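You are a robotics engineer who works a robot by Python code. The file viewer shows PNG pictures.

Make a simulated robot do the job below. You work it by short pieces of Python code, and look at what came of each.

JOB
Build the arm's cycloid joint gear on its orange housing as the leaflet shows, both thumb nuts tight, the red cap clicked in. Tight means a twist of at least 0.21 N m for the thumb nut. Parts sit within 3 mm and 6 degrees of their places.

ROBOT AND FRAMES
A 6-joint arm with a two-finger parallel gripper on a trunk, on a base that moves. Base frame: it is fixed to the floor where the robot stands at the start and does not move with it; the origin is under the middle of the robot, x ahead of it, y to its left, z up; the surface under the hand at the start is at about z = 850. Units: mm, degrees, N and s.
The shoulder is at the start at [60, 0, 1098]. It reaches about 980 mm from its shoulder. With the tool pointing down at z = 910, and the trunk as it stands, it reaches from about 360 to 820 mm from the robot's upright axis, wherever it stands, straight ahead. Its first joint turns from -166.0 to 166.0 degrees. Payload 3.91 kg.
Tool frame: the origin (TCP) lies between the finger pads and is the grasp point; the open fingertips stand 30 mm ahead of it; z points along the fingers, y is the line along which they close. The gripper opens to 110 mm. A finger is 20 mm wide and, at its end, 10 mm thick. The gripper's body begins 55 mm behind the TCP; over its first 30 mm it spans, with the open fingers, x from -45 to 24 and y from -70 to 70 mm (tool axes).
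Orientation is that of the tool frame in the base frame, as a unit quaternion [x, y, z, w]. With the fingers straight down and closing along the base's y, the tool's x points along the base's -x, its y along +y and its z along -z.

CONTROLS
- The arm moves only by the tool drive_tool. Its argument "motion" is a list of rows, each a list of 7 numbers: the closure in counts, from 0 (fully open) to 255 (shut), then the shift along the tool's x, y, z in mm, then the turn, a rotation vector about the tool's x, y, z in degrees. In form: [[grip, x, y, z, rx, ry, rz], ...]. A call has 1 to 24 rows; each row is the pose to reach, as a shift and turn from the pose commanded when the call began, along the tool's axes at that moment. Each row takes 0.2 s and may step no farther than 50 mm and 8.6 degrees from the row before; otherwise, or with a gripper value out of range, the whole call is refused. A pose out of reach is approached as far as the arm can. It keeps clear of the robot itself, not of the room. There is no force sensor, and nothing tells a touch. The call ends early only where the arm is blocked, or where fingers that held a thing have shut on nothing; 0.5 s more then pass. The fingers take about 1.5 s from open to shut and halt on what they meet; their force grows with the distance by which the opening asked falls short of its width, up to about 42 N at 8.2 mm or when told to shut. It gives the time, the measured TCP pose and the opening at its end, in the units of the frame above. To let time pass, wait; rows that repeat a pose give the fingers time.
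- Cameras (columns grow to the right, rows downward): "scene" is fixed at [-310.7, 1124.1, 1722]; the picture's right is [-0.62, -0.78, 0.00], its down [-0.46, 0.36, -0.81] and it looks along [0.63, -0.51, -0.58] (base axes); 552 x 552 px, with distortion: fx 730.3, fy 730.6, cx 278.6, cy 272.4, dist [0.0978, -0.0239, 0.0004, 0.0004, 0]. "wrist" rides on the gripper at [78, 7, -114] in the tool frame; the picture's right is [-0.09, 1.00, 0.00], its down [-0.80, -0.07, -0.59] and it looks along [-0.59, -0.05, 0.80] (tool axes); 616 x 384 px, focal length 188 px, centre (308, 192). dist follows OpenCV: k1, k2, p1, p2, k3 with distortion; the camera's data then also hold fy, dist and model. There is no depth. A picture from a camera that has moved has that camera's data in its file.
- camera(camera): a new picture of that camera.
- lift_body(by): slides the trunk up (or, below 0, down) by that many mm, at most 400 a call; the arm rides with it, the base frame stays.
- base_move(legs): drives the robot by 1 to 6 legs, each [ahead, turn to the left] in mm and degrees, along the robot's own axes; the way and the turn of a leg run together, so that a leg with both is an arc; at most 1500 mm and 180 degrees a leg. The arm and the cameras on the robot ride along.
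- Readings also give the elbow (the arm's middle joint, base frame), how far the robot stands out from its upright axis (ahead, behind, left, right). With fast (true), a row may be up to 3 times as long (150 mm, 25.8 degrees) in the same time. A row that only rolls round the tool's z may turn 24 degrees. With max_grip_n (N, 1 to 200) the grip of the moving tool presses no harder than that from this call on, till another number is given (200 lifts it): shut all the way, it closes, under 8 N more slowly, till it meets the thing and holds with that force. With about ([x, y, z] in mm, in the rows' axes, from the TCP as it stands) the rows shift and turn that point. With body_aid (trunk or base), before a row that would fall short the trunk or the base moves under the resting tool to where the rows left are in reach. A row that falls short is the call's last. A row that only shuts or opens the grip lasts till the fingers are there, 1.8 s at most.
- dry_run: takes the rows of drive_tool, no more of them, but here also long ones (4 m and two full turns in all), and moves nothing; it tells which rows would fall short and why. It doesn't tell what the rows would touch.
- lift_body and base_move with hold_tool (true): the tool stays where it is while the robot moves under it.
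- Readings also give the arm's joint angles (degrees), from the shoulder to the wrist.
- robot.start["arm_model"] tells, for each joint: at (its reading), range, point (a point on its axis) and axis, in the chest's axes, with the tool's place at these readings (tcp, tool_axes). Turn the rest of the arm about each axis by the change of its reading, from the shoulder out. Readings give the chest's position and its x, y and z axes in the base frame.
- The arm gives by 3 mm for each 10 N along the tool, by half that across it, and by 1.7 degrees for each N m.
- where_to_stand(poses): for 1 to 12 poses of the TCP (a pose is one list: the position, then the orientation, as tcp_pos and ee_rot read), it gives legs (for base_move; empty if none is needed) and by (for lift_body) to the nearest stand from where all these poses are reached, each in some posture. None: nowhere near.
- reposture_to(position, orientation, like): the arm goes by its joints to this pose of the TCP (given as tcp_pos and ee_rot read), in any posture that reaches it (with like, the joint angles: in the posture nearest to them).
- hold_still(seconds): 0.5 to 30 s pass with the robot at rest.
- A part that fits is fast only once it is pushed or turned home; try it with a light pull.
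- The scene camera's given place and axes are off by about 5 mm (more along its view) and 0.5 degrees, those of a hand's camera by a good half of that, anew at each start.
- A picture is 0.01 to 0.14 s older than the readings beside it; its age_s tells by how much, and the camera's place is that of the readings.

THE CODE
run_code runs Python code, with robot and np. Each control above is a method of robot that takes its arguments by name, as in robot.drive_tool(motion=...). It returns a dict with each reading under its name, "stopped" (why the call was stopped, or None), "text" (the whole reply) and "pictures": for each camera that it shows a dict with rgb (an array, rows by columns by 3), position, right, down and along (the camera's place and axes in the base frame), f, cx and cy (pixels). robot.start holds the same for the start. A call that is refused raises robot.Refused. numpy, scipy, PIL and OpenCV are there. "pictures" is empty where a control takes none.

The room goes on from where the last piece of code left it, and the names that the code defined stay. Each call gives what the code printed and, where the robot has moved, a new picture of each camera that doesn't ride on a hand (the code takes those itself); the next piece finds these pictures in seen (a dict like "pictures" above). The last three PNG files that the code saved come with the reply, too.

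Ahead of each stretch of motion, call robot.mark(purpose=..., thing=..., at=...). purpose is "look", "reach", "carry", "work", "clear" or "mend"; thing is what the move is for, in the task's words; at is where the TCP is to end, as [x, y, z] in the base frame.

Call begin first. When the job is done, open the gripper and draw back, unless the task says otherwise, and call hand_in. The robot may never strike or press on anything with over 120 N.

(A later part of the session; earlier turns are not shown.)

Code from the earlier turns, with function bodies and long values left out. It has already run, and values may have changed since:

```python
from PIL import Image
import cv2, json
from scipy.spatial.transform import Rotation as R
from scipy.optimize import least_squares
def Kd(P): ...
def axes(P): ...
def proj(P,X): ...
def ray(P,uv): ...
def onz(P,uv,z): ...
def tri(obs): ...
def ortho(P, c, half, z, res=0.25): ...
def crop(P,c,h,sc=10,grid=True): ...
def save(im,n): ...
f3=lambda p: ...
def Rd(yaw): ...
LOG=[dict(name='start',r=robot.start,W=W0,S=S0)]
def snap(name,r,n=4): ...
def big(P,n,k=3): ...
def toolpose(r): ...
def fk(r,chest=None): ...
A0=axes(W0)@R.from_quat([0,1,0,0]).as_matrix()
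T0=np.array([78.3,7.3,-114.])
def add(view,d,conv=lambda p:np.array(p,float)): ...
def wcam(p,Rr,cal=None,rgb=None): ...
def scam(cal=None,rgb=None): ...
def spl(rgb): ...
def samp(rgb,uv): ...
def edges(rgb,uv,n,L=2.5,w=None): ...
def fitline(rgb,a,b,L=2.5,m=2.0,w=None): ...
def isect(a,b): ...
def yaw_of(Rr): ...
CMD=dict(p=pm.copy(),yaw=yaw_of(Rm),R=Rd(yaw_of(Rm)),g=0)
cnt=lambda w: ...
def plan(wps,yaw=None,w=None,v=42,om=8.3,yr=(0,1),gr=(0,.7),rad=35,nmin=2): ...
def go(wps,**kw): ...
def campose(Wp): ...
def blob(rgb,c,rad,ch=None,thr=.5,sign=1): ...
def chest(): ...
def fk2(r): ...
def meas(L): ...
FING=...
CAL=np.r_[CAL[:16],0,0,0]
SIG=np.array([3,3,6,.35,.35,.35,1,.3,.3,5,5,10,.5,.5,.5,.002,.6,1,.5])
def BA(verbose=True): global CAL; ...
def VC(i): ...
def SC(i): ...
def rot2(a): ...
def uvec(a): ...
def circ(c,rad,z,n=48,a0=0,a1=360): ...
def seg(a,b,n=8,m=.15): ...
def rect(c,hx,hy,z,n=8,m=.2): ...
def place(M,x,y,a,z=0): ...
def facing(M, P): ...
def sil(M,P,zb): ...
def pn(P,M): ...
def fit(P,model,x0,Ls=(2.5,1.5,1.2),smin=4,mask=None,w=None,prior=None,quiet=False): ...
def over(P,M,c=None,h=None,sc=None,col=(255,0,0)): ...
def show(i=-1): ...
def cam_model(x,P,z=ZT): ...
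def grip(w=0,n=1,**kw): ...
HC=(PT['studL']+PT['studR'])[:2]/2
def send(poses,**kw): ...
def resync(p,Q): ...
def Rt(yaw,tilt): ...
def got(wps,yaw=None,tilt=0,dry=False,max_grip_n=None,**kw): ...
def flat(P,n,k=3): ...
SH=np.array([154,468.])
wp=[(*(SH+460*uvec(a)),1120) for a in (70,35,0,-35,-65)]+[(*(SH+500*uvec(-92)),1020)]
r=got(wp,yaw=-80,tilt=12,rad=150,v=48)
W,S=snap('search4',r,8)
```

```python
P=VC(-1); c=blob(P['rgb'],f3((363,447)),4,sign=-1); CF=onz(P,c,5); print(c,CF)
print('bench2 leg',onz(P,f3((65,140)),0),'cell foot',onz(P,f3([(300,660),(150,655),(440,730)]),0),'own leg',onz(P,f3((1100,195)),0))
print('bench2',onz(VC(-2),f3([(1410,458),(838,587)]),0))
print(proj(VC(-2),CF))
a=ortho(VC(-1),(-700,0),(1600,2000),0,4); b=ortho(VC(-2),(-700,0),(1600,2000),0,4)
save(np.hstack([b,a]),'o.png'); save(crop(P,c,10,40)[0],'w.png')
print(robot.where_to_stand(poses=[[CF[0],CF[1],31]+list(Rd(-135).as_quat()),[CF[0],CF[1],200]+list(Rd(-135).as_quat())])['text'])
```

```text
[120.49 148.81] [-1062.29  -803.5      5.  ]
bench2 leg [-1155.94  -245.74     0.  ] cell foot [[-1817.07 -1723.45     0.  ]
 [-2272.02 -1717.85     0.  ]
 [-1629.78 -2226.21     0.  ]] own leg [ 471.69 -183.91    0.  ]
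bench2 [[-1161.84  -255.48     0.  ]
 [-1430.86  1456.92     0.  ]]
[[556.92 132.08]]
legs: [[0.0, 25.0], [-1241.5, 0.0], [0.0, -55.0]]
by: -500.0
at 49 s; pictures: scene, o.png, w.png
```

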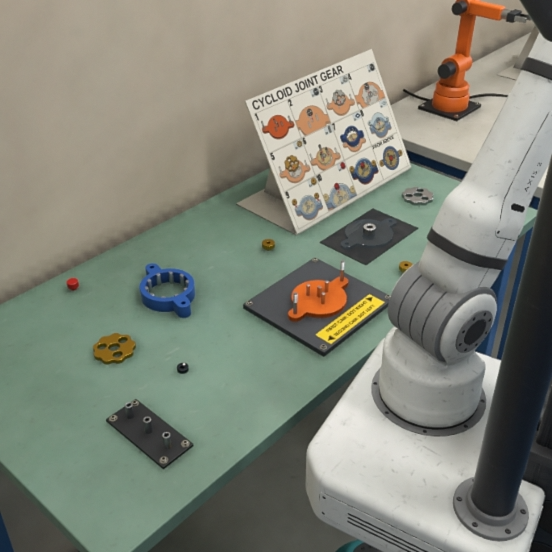

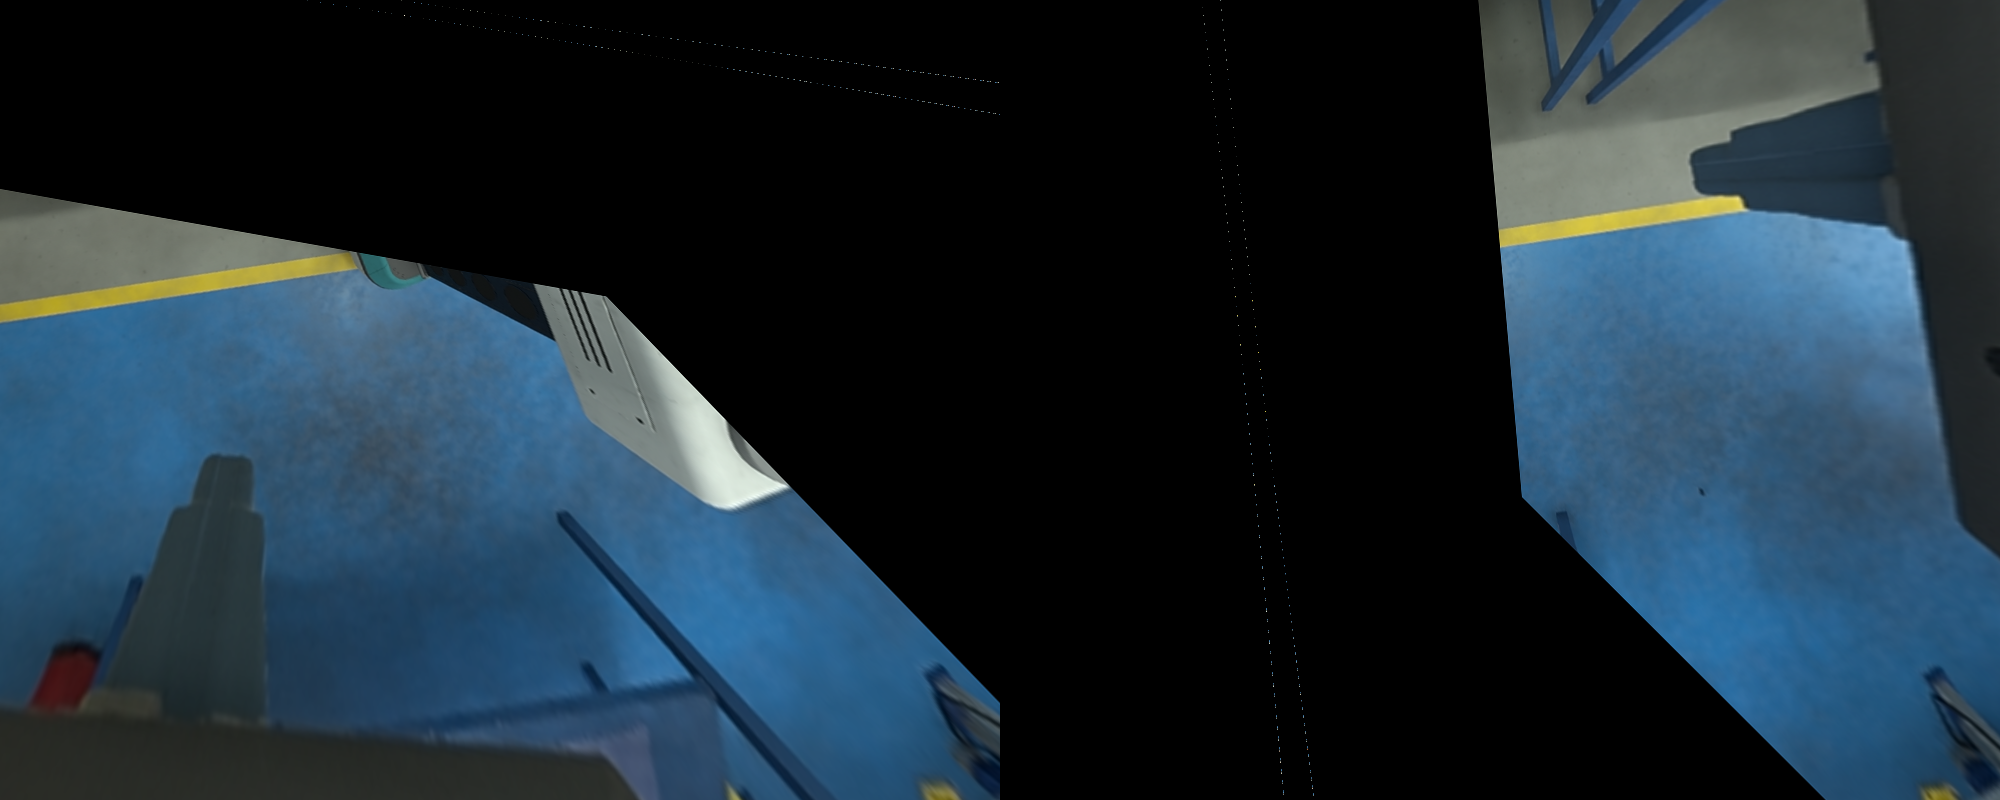

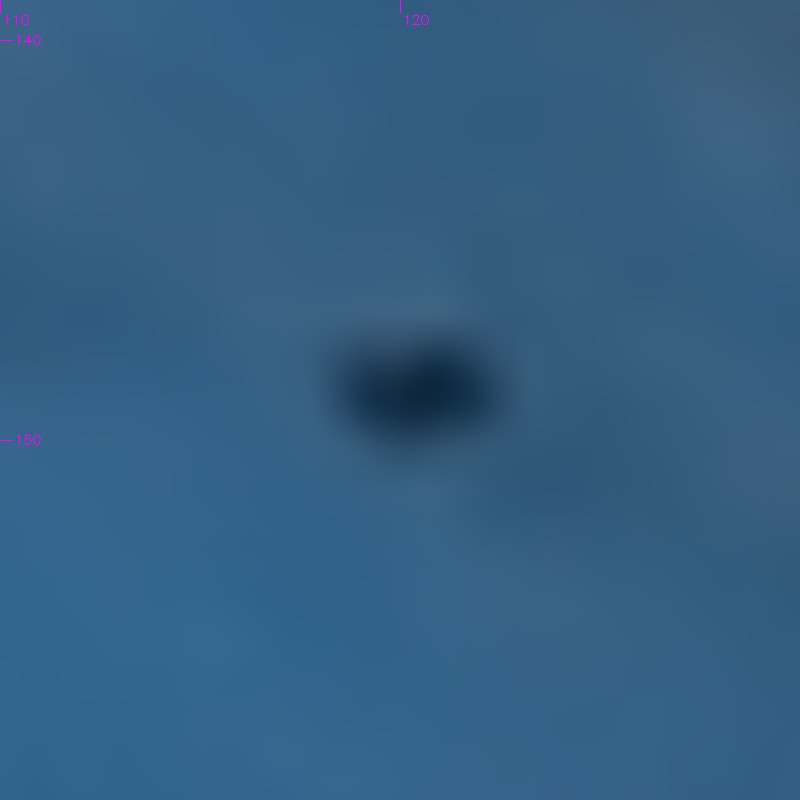

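```python
def basepose(r):
    a=np.array(r['chest axes']); return np.array(r['chest position']),np.degrees(np.arctan2(a[0,1],a[0,0]))
STAND=[1]
def chest(i=None):
    rs=[L['r'] for L in LOG[STAND[-1]:]]
    return np.mean([r['chest position'] for r in rs],0),np.mean([r['chest axes'] for r in rs],0)
for L in LOG: L['fk']=fk2(L['r'])
def fk2(r): return fk(r)
def meas(L):
    p,Rr=toolpose(L['r']); Rc=R.from_matrix(axes(L['W']).T@A0); pf,Rf=L.get('fk') or fk(L['r'])
    Rm=R.concatenate([Rr,Rc,Rf]).mean(); pc=L['W']['position']-Rm.apply(T0)
    return (p+pc+pf)/3,Rm
def ride(r0,r1):
    (c0,h0),(c1,h1)=basepose(r0),basepose(r1); dh=(h1-h0+180)%360-180; Q=R.from_euler('z',dh,degrees=True)
    CMD.update(p=c1+Q.apply(CMD['p']-c0),R=Q*CMD['R'],yaw=CMD['yaw']+dh)
    print('base',r1['robot x, y, heading'],'stopped',r1['stopped'],'cmd',CMD['p'],CMD['yaw'],'tcp',r1['tcp_pos'],r1['joint angles'],r1['opening'])
robot.mark(purpose='mend',thing='fallen first cam',at=[-1062,-803,120])
r0=r; r=robot.base_move(legs=[[0,32.2],[-1215,0],[0,-92]]); ride(r0,r)
W,S=snap('floor0',r); big(W,'w.png'); print(proj(VC(-1),CF))
```

```text
base [-623.2, -578.3, -35.8] stopped None cmd [-1005.56  -868.91  1020.  ] -136.86364757771935 tcp [-1004.1, -864.9, 1021.4] [114.6, 20.1, 0.0, 115.9, 5.0, 32.4, -17.2] 0.0
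[[283.02  17.72]]
at 63 s; pictures: scene, w.png
```

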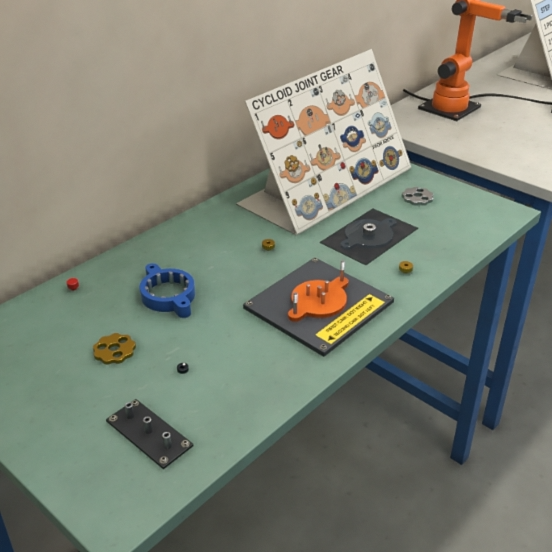

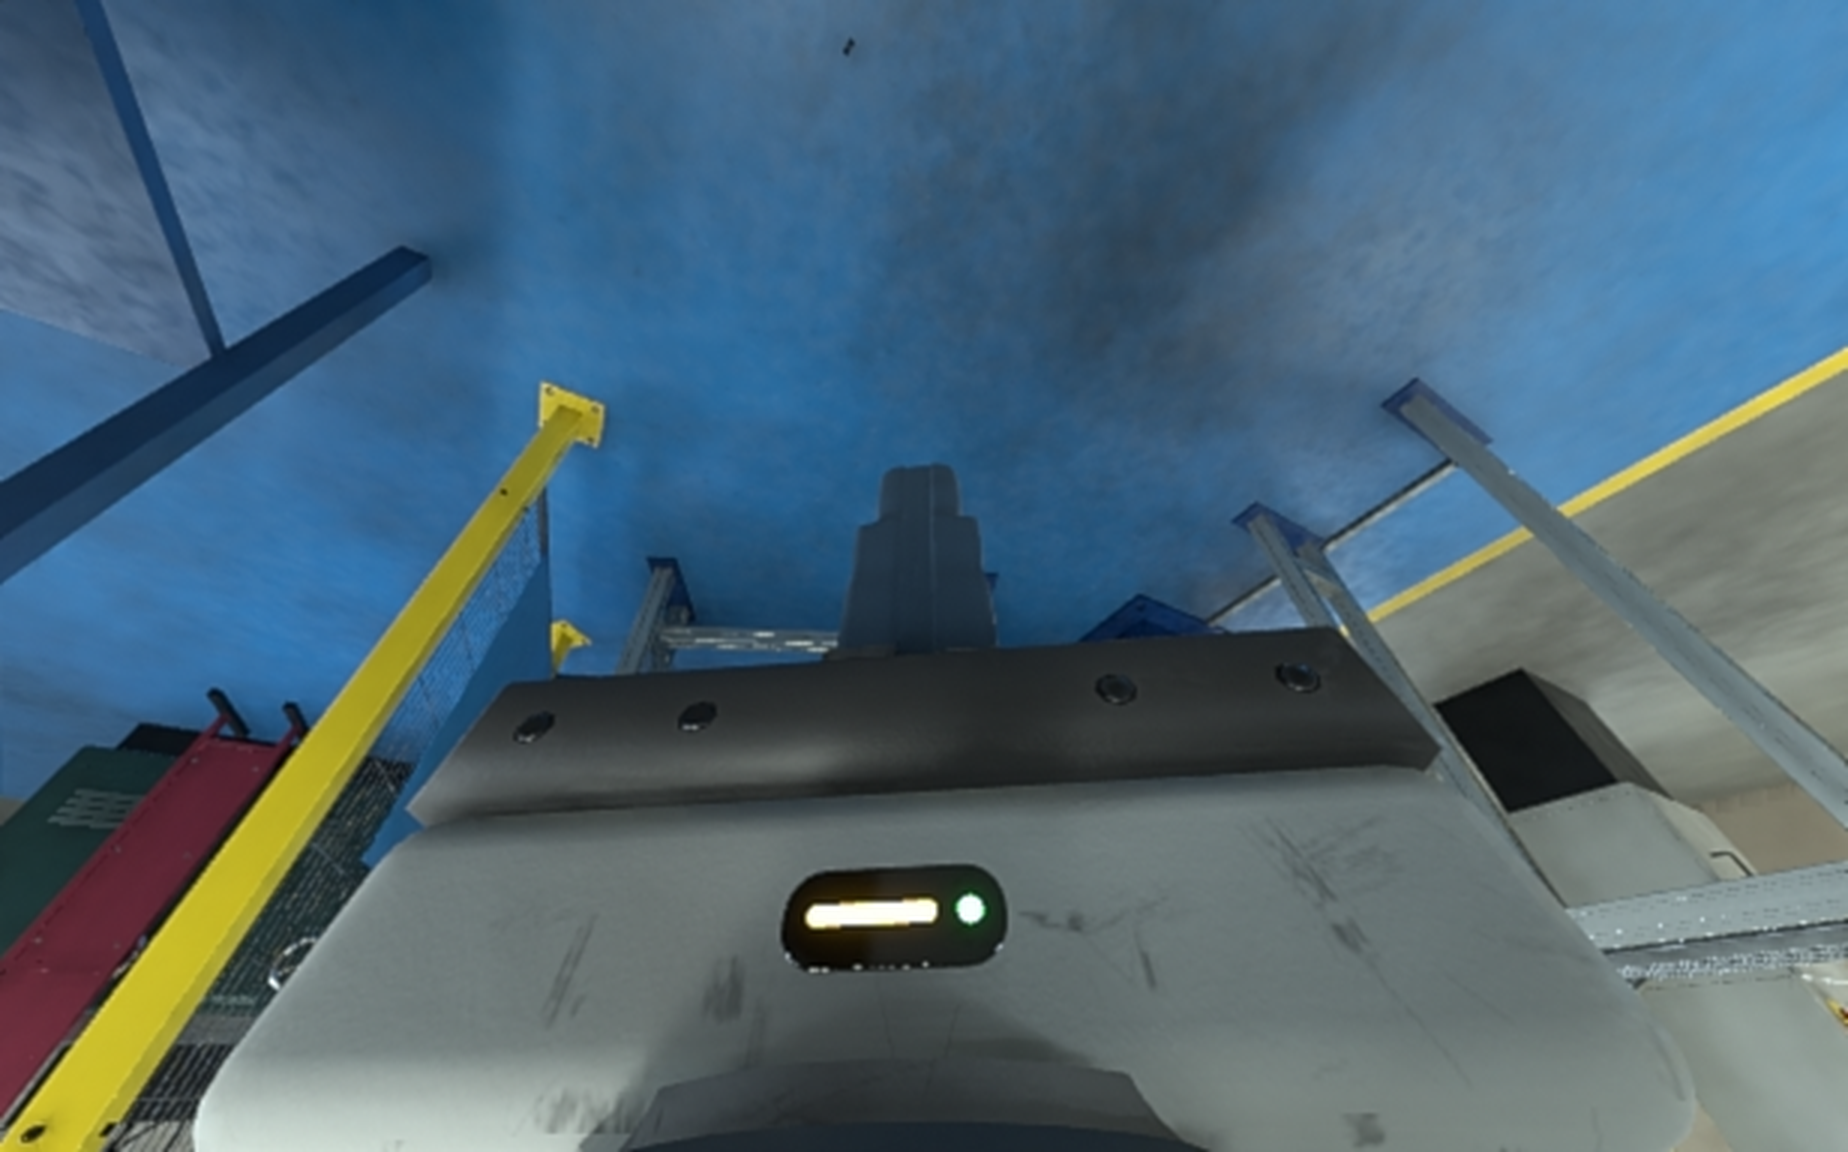

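```python
r0=r; r=robot.lift_body(by=-400); ride(r0,r)
W,S=snap('floor1',r,8); show()
P=VC(-1); c=blob(P['rgb'],proj(P,CF)[0],8,sign=-1,thr=.6); CF=onz(P,c,10); print(c,CF)
o=ortho(P,CF,30,10,.08); save(o,'o.png')
print(got([(CF[0],CF[1],300),(CF[0],CF[1],30)],yaw=-150,tilt=0,dry=True))
```

```text
base [-623.2, -578.3, -35.8] stopped None cmd [-1003.7   -869.06   619.5 ] -136.87164486415946 tcp [-1003.9, -865.9, 621.3] [114.6, 20.0, 0.0, 115.9, 5.0, 32.5, -17.1] 0.0
tcp [-0.2   3.16  1.8 ] cam [-1.1   4.27  1.29] fk [-0.95  3.68  1.65]
[272.95  31.71] [-1056.52  -797.35    10.  ]
every row is in reach
at 69 s; pictures: scene, o.png
```

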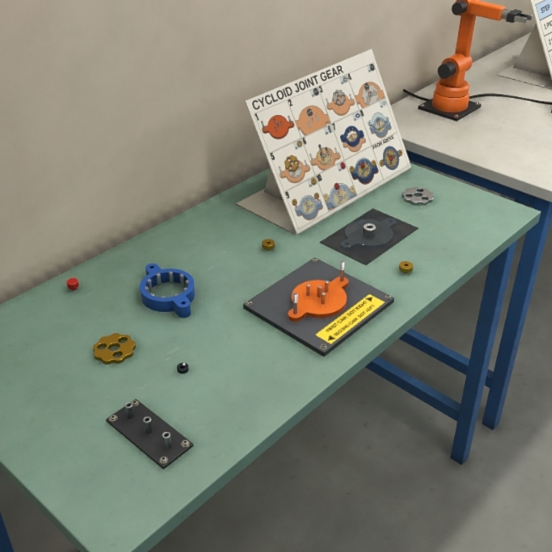

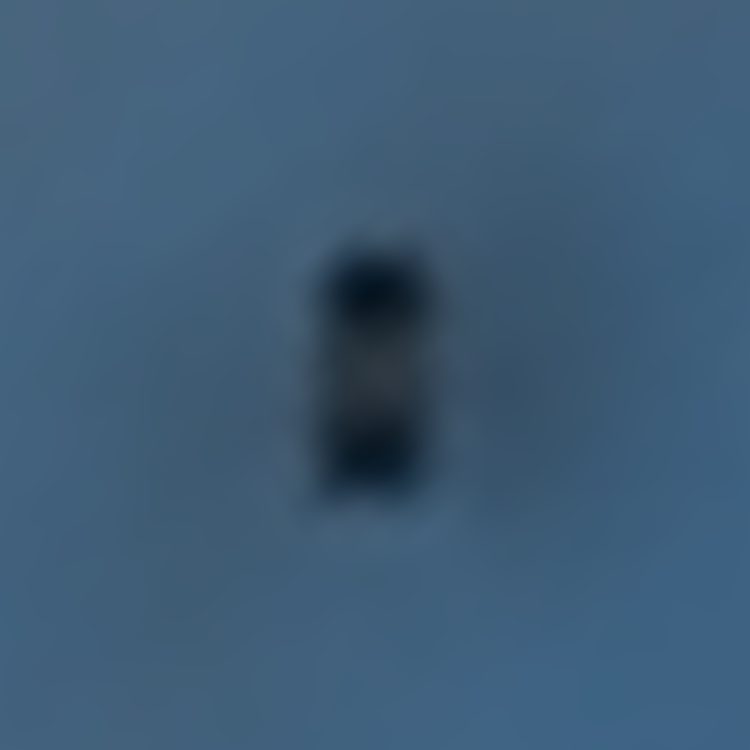

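```python
r=got([(CF[0],CF[1]+5,200),(CF[0],CF[1]+5,85)],yaw=-92,tilt=0,w=45,v=48,yr=(0,.8),rad=100)
W,S=snap('floor2',r,8); show(); big(W,'w.png'); save(crop(W,(308,160),40,12)[0],'w2.png')
```

```text
t 72.0 cmd [-1056.52  -792.35    85.  ] -92.0 err [0.72 0.45 2.  ] rot err [ 0.01  0.32 -0.27] open 44.2 J [123.7, 91.9, 0.0, 76.2, -0.3, 11.7, -66.8] stopped None
tcp [0.72 0.45 2.  ] cam [1.36 2.83 2.13] fk [0.43 2.18 3.03]
at 72 s; pictures: scene, w.png, w2.png
```

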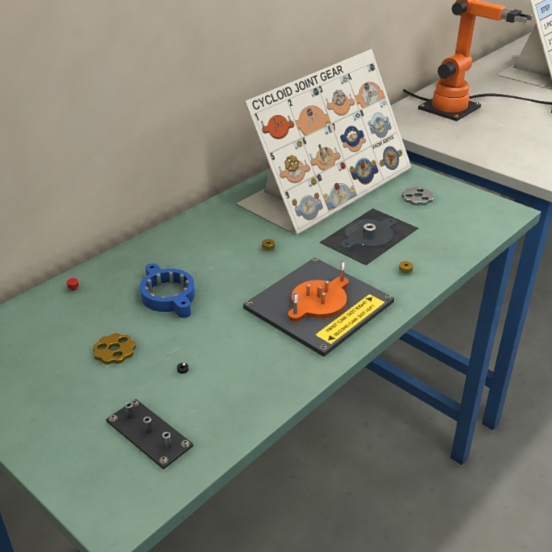

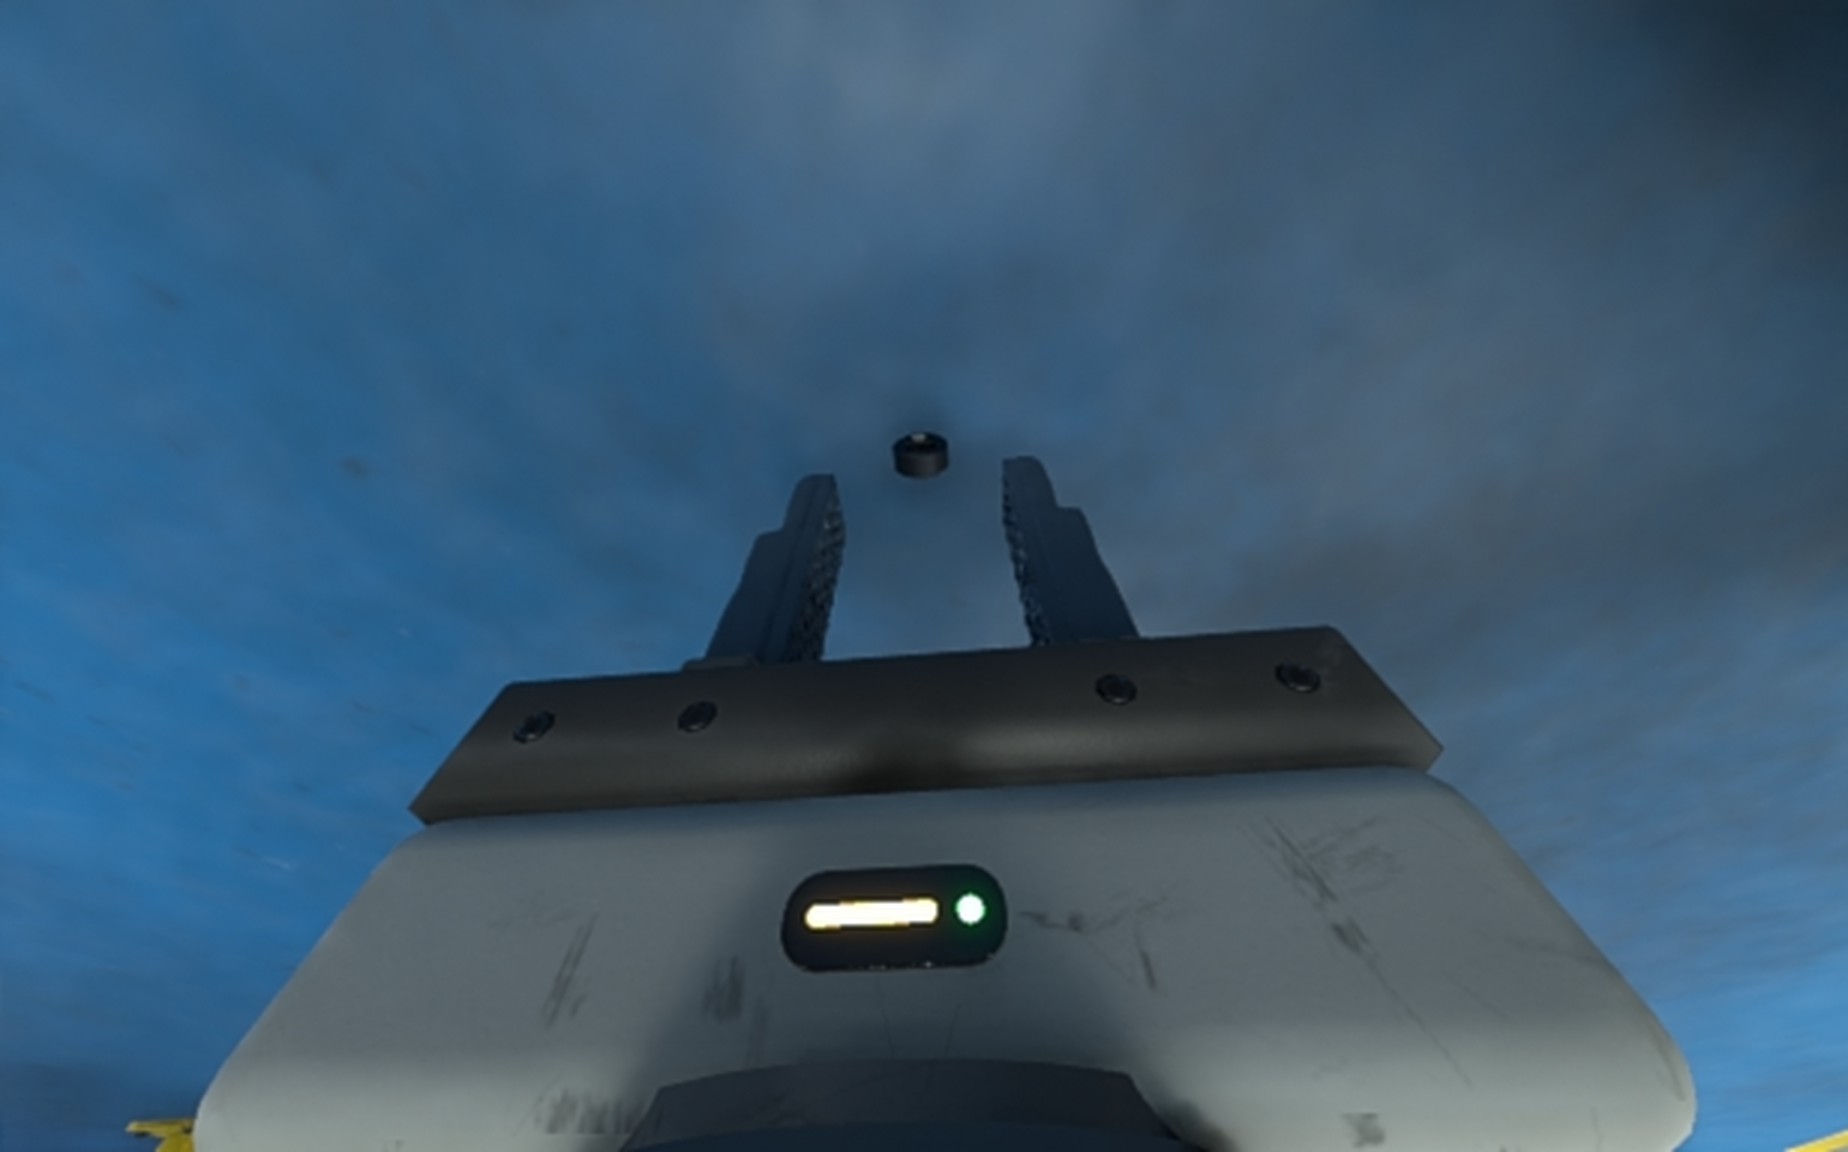

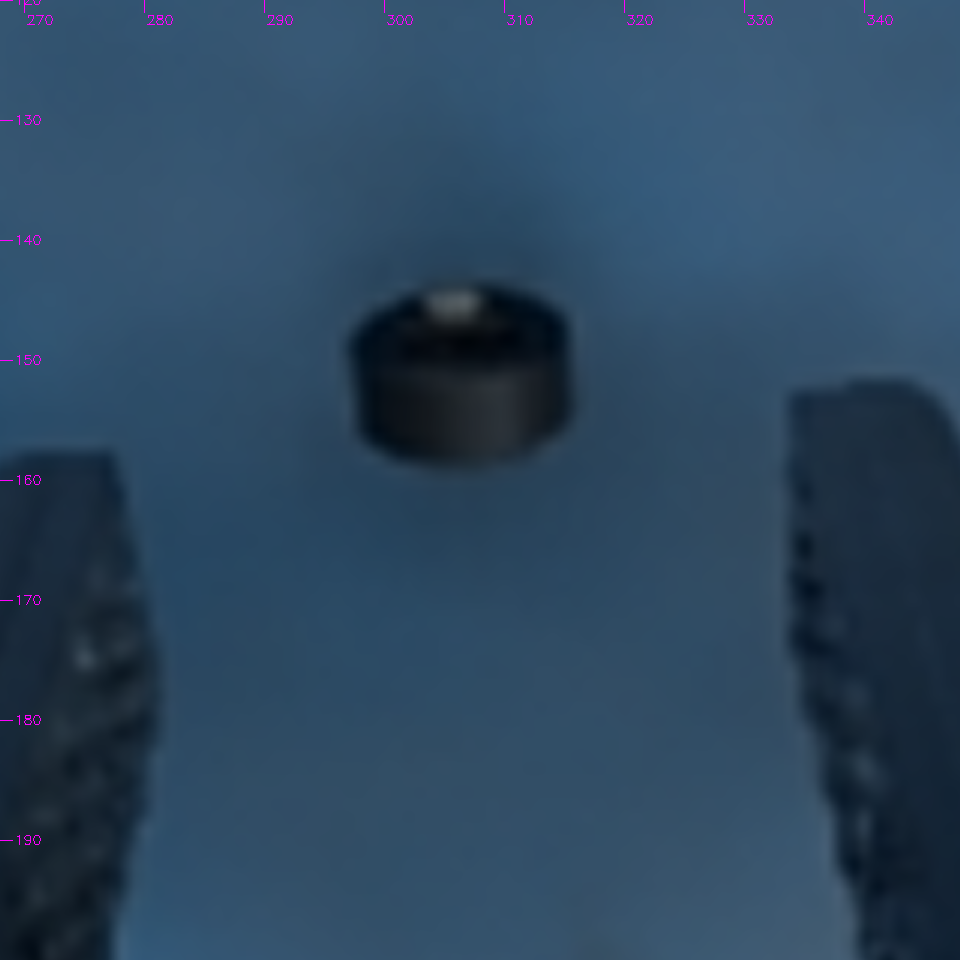

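```python
P=VC(-1); CF=onz(P,(306.4,151.3),10); err=meas(LOG[-1])[0]-CMD['p']; print(CF,err)
t=CF[:2]-err[:2]*.7
r=go([(*t,72),(*t,32.5)],yaw=-182,w=26,v=12,yr=(0,.5),gr=(.2,.8))
W,S=snap('floor3',r,8); show(); save(crop(W,(308,165),40,12)[0],'w2.png')
```

```text
[-1057.41  -798.84    10.  ] [0.84 1.81 2.39]
t 75.7 cmd [-1058.    -800.11    32.5 ] -182.0 err [0.2  4.01 2.7 ] rot err [-0.   -0.23 -0.18] open 25.8 J [123.2, 100.6, 0.0, 64.5, -0.2, 15.2, 23.5] stopped None
tcp [0.2  4.01 2.7 ] cam [0.02 4.56 0.18] fk [-0.38  4.1   2.3 ]
at 76 s; pictures: scene, w2.png
```

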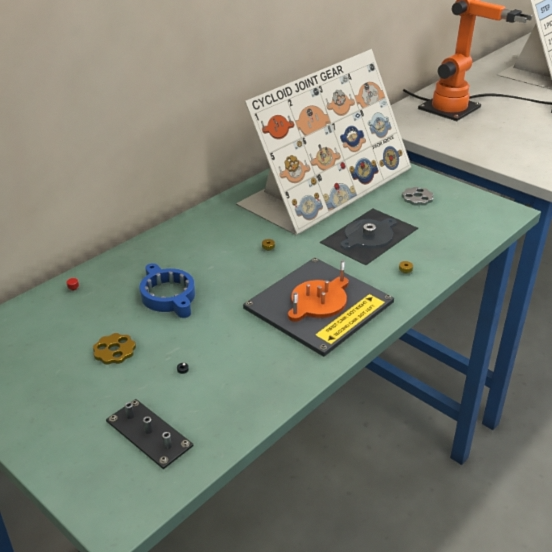

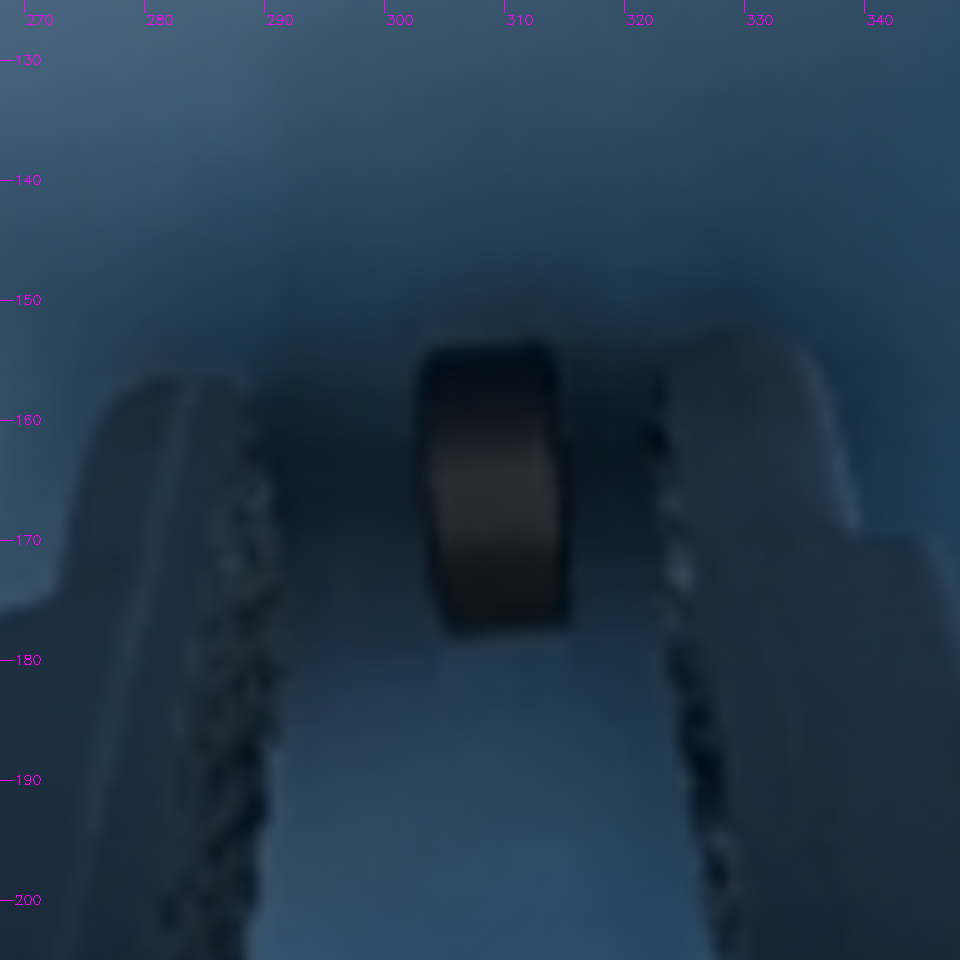

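```python
P=VC(-1); c=onz(P,(309,165.8),10); d=c[:2]-meas(LOG[-1])[0][:2]; print(d)
p=CMD['p']+[d[0],d[1],-1]
r=send([(p,CMD['yaw'],cnt(20)),(p,CMD['yaw'],cnt(16)),(p,CMD['yaw'],255)],max_grip_n=7)
W,S=snap('floor4',r,8); show(); ims=[crop(W,(308,165),25,10)[0]]
if 5<r['opening']<12:
    r=go([CMD['p']+[0,0,15]],v=5)
    W,S=snap('floor5',r,8); ims.append(crop(W,(308,165),25,10)[0])
gam=lambda im,g=.55:(255*(im/255.)**g).astype(np.uint8)
save(gam(np.hstack(ims)),'w2.png')
```

```text
[ 2.83 -2.26]
t 77.4 cmd [-1055.16  -802.37    31.5 ] -182.0 err [0.56 3.77 0.9 ] rot err [-0.   -0.23 -0.29] open 8.9 J [122.9, 100.8, 0.0, 64.5, 0.1, 14.9, 23.6] stopped None
tcp [0.56 3.77 0.9 ] cam [-0.22  5.83  1.15] fk [-1.09  3.99  1.45]
t 78.7 cmd [-1055.16  -802.37    46.5 ] -182.0 err [-0.04  3.47  1.1 ] rot err [-0.   -0.11 -0.29] open 8.9 J [122.9, 98.4, 0.0, 67.6, 0.1, 14.1, 23.6] stopped None
at 79 s; pictures: scene, w2.png
```

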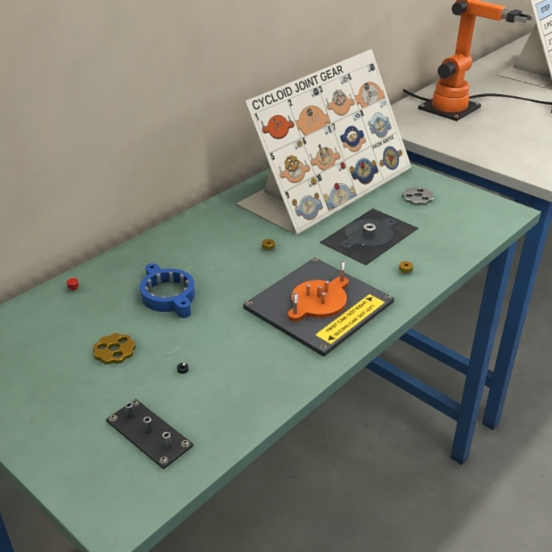

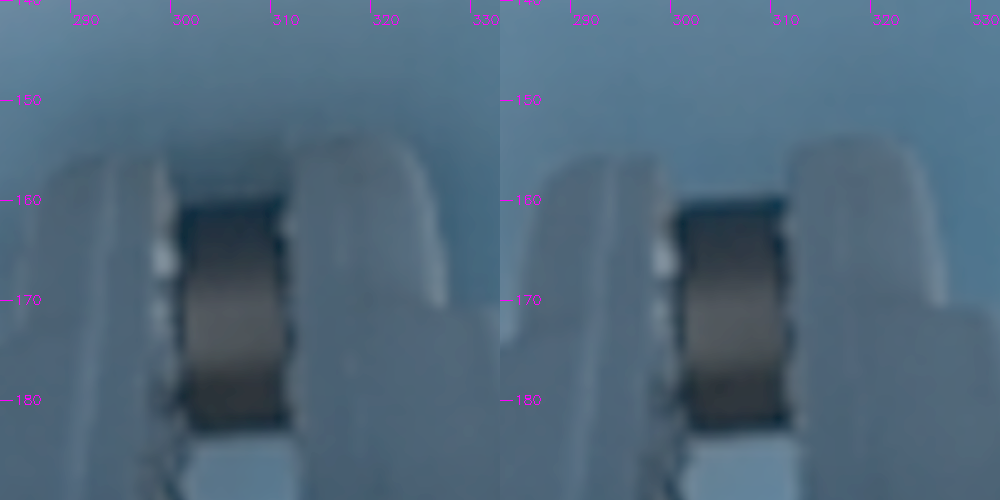

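```python
c,h=basepose(r); sh=c[:2]+60*uvec(h)
robot.mark(purpose='mend',thing='fallen first cam, back to the bench',at=[500,590,884])
wp=[(*(sh+480*uvec(-159)),560),(*(sh+450*uvec(-120)),610),(*(sh+440*uvec(-80)),610),(*(sh+400*uvec(h-3)),610)]
r=got(wp,yaw=h-12,v=46,yr=(.35,1),rad=150)
W,S=snap('floor6',r); ims=[crop(W,(308,165),25,10)[0]]
assert r['opening']>7
r0=r; r=robot.lift_body(by=400); ride(r0,r)
assert r['opening']>7
r0=r; r=robot.base_move(legs=[[0,91.5],[1020,0]]); ride(r0,r)
W,S=snap('floor7',r); ims.append(crop(W,(308,165),25,10)[0]); save(gam(np.hstack(ims)),'w2.png')
```

```text
t 84.1 cmd [ -528.   -1020.16   610.  ] -95.02 err [-5.5   2.26  0.9 ] rot err [-0.07  0.25 -0.24] open 8.9 J [48.2, 15.2, 0.0, 124.5, -0.3, 40.4, 11.4] stopped None
t 86.3 cmd [-264.16 -860.7   610.  ] -47.73 err [-0.44  0.1   1.9 ] rot err [-0.06  0.15  0.09] open 8.9 J [3.0, 14.0, 0.0, 126.1, -0.1, 39.9, 9.0] stopped None
base [-623.2, -578.3, -35.8] stopped None cmd [-263.53 -860.37 1009.7 ] -47.72617417196464 tcp [-264.7, -860.7, 1011.8] [3.1, 14.1, 0.0, 126.2, 0.1, 39.8, 8.9] 8.9
base [-129.6, 300.1, 60.6] stopped None cmd [ 115.36  691.83 1009.6 ] 48.48963035149202 tcp [115.9, 691.5, 1013.0] [3.2, 14.0, 0.0, 126.1, 0.1, 39.9, 8.8] 8.9
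at 102 s; pictures: scene, w2.png
```

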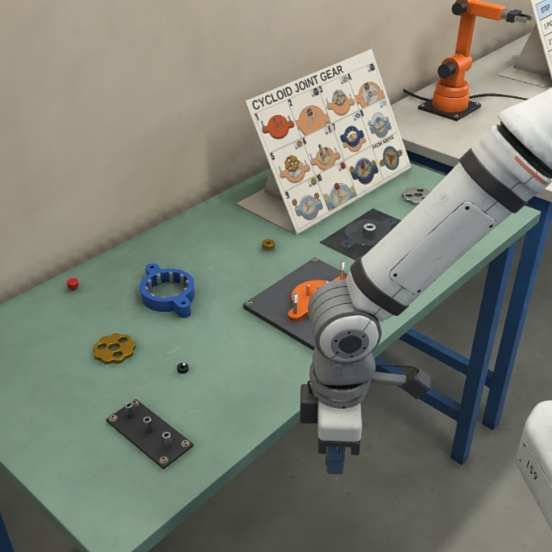

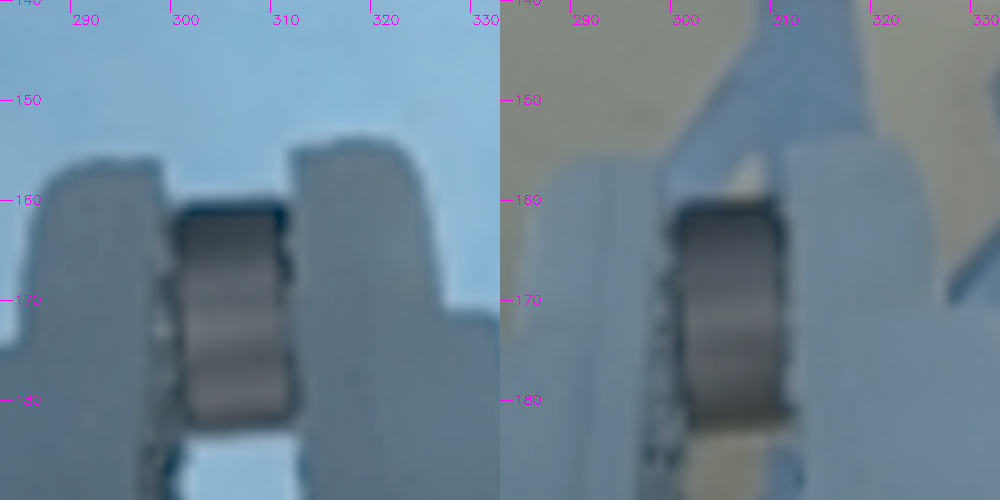

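```python
r0=r; r=robot.base_move(legs=[[274,-52]]); ride(r0,r)
W,S=snap('stand2',r); show(); STAND.append(len(LOG)-1); print(len(LOG)-1)
big(W,'w.png')
```

```text
base [84.1, 481.7, 9.3] stopped None cmd [ 540.74  532.25 1010.5 ] -2.7872920341901377 tcp [540.8, 530.9, 1012.3] [3.2, 14.0, 0.0, 126.1, 0.1, 39.9, 8.8] 8.9
tcp [ 0.06 -1.35  1.8 ] cam [-1.24 -0.95  1.92] fk [ 0.02 -1.12  2.92]
19
at 106 s; pictures: scene, w.png
```

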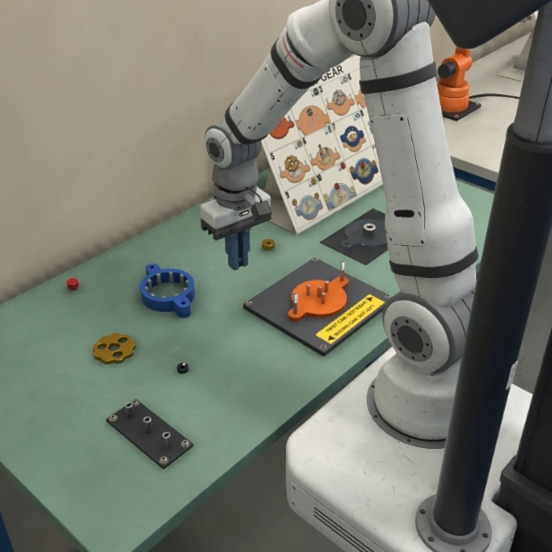

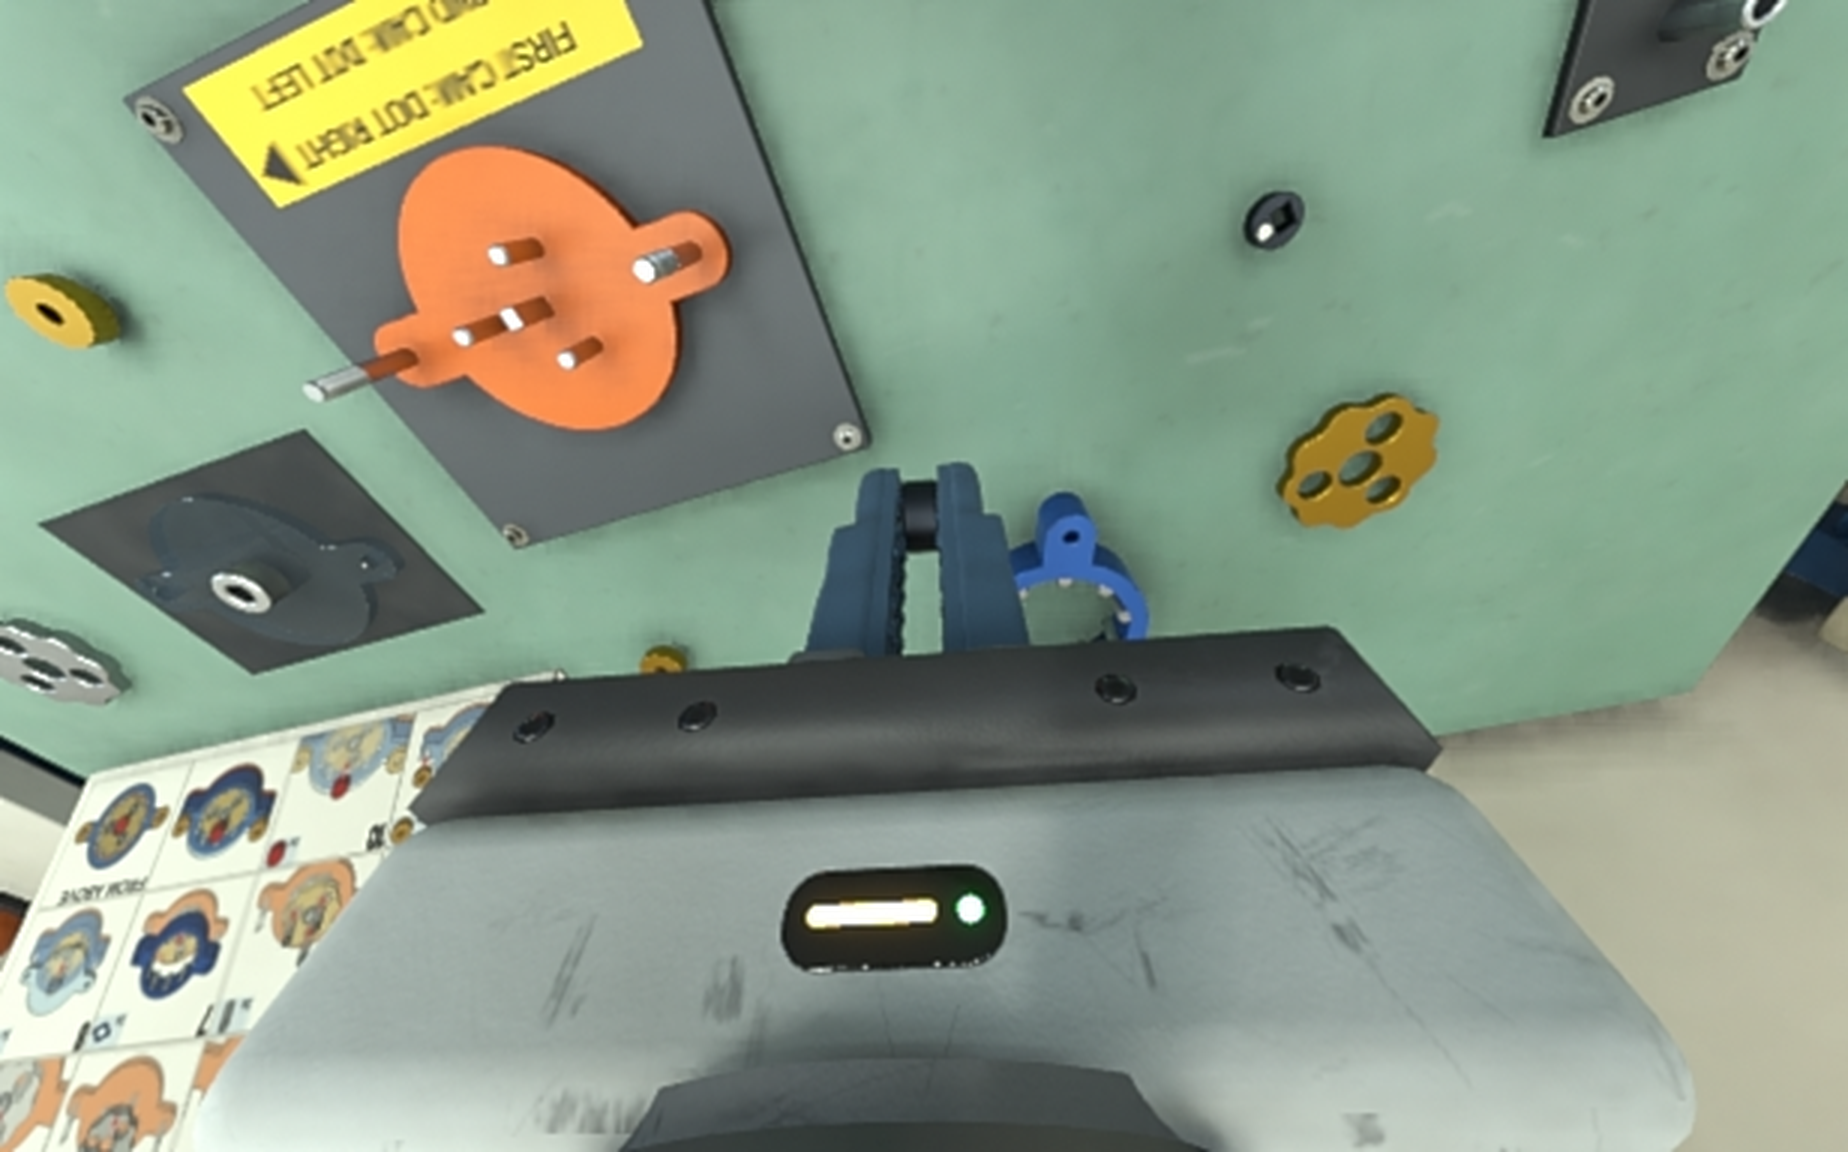

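```python
def gmask(opening,extra=()):
    m=np.zeros((384,616),np.uint8); Pt=wcam(np.zeros(3),R.identity())
    cv2.fillPoly(m,[np.int32([(160,224),(456,204),(487,250),(570,365),(570,384),(60,384),(133,268)])],1)
    for s in(-1,1):
        for t,z0,z1 in((10.5,30,5),(15,9,-55)):
            uv=proj(Pt,[(x,s*(opening/2+y),z) for x in(-10,10) for y in(0,t) for z in(z0,z1)])
            cv2.fillConvexPoly(m,cv2.convexHull(uv.round().astype(np.int32)),1)
    for uv in extra: cv2.fillConvexPoly(m,cv2.convexHull(np.round(uv).astype(np.int32)),1)
    m=cv2.dilate(m,np.ones((5,5),np.uint8))
    return lambda uv:m[np.clip(uv[:,1].round().astype(int),0,383),np.clip(uv[:,0].round().astype(int),0,615)]==0
HN=['x','y','psi','zp','zo','zpin','zst','Ro','Re','ds','Rp','rp','rs','lf','ll','lhf','lhl','pf','pl','phf','phl','sf','sl']
HP=np.array([HC[0],HC[1],8.55,862.2,868.2,894,917,50,12,68,21.7,3,3.3,-75.5,0,18,80,0,0,100,105,4.2,3])
def hmodel(hp,P):
    h=dict(zip(HN,hp)); parts={}
    parts['label']=rect((h['lf'],h['ll']),h['lhf'],h['lhl'],h['zp']+.1,20,.08)
    parts['plate']=rect((h['pf'],h['pl']),h['phf'],h['phl'],h['zp'],20,.12)
    o=[circ((0,0),h['Ro'],h['zo'],30,-70,70),circ((0,0),h['Ro'],h['zo'],30,110,250),circ((0,h['ds']),h['Re'],h['zo'],14,0,180),circ((0,-h['ds']),h['Re'],h['zo'],14,180,360)]
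    parts['orange']=np.vstack(o)
    parts['pins']=np.vstack([circ(h['Rp']*uvec(a),h['rp'],h['zpin'],12) for a in(-90,30,150)])
    parts['studs']=np.vstack([circ((0,s*h['ds']),h['rs'],h['zst'],12) for s in(-1,1)])
    parts['shaft']=rect((0,0),h['sf'],h['sl'],h['zpin'],3,.3)
    return {k:place(v,h['x'],h['y'],h['psi']) for k,v in parts.items()}
def hsel(hp,P,use=None):
    parts=hmodel(hp,P); K=[]
    for k,M in parts.items():
        ok=np.full(len(M),use is None or k in use)
        if k in('plate','orange'):
            uv,n=pn(P,M); wd=((proj(P,M[:,:3]-[0,0,6 if k=='orange' else 12])-uv)*n).sum(1)
            ok&=(wd<.1)|((wd>2.2)&(k=='orange'))
        K.append(ok)
    return np.concatenate(K)
hall=lambda hp:np.vstack(list(hmodel(hp,None).values()))
def dpose(m,d): return m[0]+d[:3],R.from_rotvec(np.radians(d[3:6]))*m[1]
def locate(i,use=None,extra=(),Ls=(3,2,1.5),quiet=False):
    L=LOG[i]; m=meas(L); rgb=L['W']['rgb']; M=hall(HP)[hsel(HP,wcam(*m),use)]
    d=fit(lambda d:wcam(*dpose(m,d),rgb=rgb),lambda d:M,np.zeros(6),Ls,smin=12,mask=gmask(L['r']['opening'],extra),prior=[2,2,2,.1,.1,.1],quiet=quiet)
    L['pose']=dpose(m,d)
    if L.get('cmd') and not quiet: print('pose',L['pose'][0],'vs cmd',L['pose'][0]-L['cmd'][0],np.degrees((L['pose'][1]*L['cmd'][1].inv()).as_rotvec()))
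    return L['pose']
def EBA(views,uses={}):
    global CAL,HP
    for it in range(3):
        data=[]
        for v in views:
            P=VC(v); M=hall(HP); uv,n=pn(P,M); e,s=edges(P['rgb'],uv,n,2.5 if it==0 else 1.5)
            k=hsel(HP,P,uses.get(v))&(s>12)&gmask(LOG[v]['r']['opening'],LOG[v].get('extra',()))(uv); data.append((k,e[k],n[k],meas(LOG[v])))
        ci=[0,1,2,3,4,5,6,7,8,15,16,17,18]; nh=len(HP)
        def unpack(x): c=CAL.copy(); c[ci]=x[:13]; return c,x[13:13+nh],x[13+nh:].reshape(-1,6)
        def f(x):
            c,hp,D=unpack(x); M=hall(hp); res=[c[ci]/SIG[ci],(D/[.6,.6,.6,.05,.05,.05]).ravel()]
            for (k,e,n,m),d in zip(data,D): res.append(((proj(wcam(*dpose(m,d),c),M[k,:3])-e)*n).sum(1)/.25)
            fp=lambda o,sx,sy:np.array([sx*(10+c[16]),sy*(o/2+c[17]),30+c[18]])
            Pt=wcam(np.zeros(3),R.identity(),c)
            res.append(((proj(Pt,[fp(*a[:3]) for a in FING])-np.array([a[3] for a in FING]))/.3).ravel())
            return np.concatenate(res)
        D0=[np.r_[LOG[v]['pose'][0]-m[3][0],np.degrees((LOG[v]['pose'][1]*m[3][1].inv()).as_rotvec())] for v,m in zip(views,data)]
        s=least_squares(f,np.r_[CAL[ci],HP,np.ravel(D0)],loss='soft_l1',f_scale=1.2,x_scale='jac')
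        CAL,HP,D=unpack(s.x)
        for v,m,d in zip(views,data,D): LOG[v]['pose']=dpose(m[3],d)
    print('med',np.median(np.abs(s.fun))*.25); print('cal',CAL); print({k:round(float(v),2) for k,v in zip(HN,HP)}); print(D)
for v in (0,1,6,7,19): locate(v,Ls=(4,3,2))
EBA([0,1,6,7,19])
save(over(VC(6),hall(HP)[hsel(HP,VC(6))],c=(305,115),h=(130,115),sc=6),'w.png')
save(over(VC(19),hall(HP)[hsel(HP,VC(19))],c=(175,100),h=(85,65),sc=10),'w2.png')
```

```text
fit [-0.13  1.25 -8.15  0.66 -0.47  0.05] n 235 / 246 med 0.254
fit [-3.23  2.29 -8.03 -1.03 -0.81  0.16] n 155 / 263 med 0.328
fit [-0.17  0.04  0.1   0.15 -0.37 -0.15] n 217 / 308 med 0.309
pose [489.19 379.15 956.4 ] vs cmd [-1.61  0.35  0.4 ] [ 0.18 -0.57 -0.03]
fit [-5.68  4.46 -8.22 -0.88 -1.03  0.03] n 267 / 267 med 0.202
pose [ 464.28  565.21 1222.12] vs cmd [-5.72  5.21 -7.88] [-1.3  -1.05  0.1 ]
fit [-2.17  0.9  -3.21 -0.76 -0.68  0.02] n 191 / 266 med 0.293
pose [ 538.17  532.02 1009.5 ] vs cmd [-2.57 -0.23 -1.  ] [-0.74 -0.68  0.07]
med 0.14241699516020573
cal [ 0.9  -0.28  6.46 -0.07  0.1  -0.31 -0.97  0.48  0.45  1.03 -4.17 -0.98  0.57 -0.07 -0.14 -0.   -0.44  0.97 -0.03]
{'x': 490.49, 'y': 382.24, 'psi': 8.43, 'zp': 862.39, 'zo': 872.4, 'zpin': 895.1, 'zst': 919.01, 'Ro': 51.79, 'Re': 12.83, 'ds': 68.02, 'Rp': 21.55, 'rp': 2.76, 'rs': 3.1, 'lf': -76.81, 'll': 0.1, 'lhf': 18.25, 'lhl': 80.37, 'pf': 0.12, 'pl': -0.26, 'phf': 99.5, 'phl': 104.26, 'sf': 3.47, 'sl': 3.1}
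[[ 0.04 -0.09  0.92 -0.02  0.04 -0.01]
 [ 0.31  0.34 -0.71 -0.08  0.02  0.04]
 [-0.06 -0.51  0.77  0.03  0.07  0.04]
 [-0.03  0.72 -1.53  0.03 -0.03 -0.  ]
 [-0.26 -0.34  0.07 -0.01 -0.   -0.09]]
at 106 s; pictures: w.png, w2.png
```

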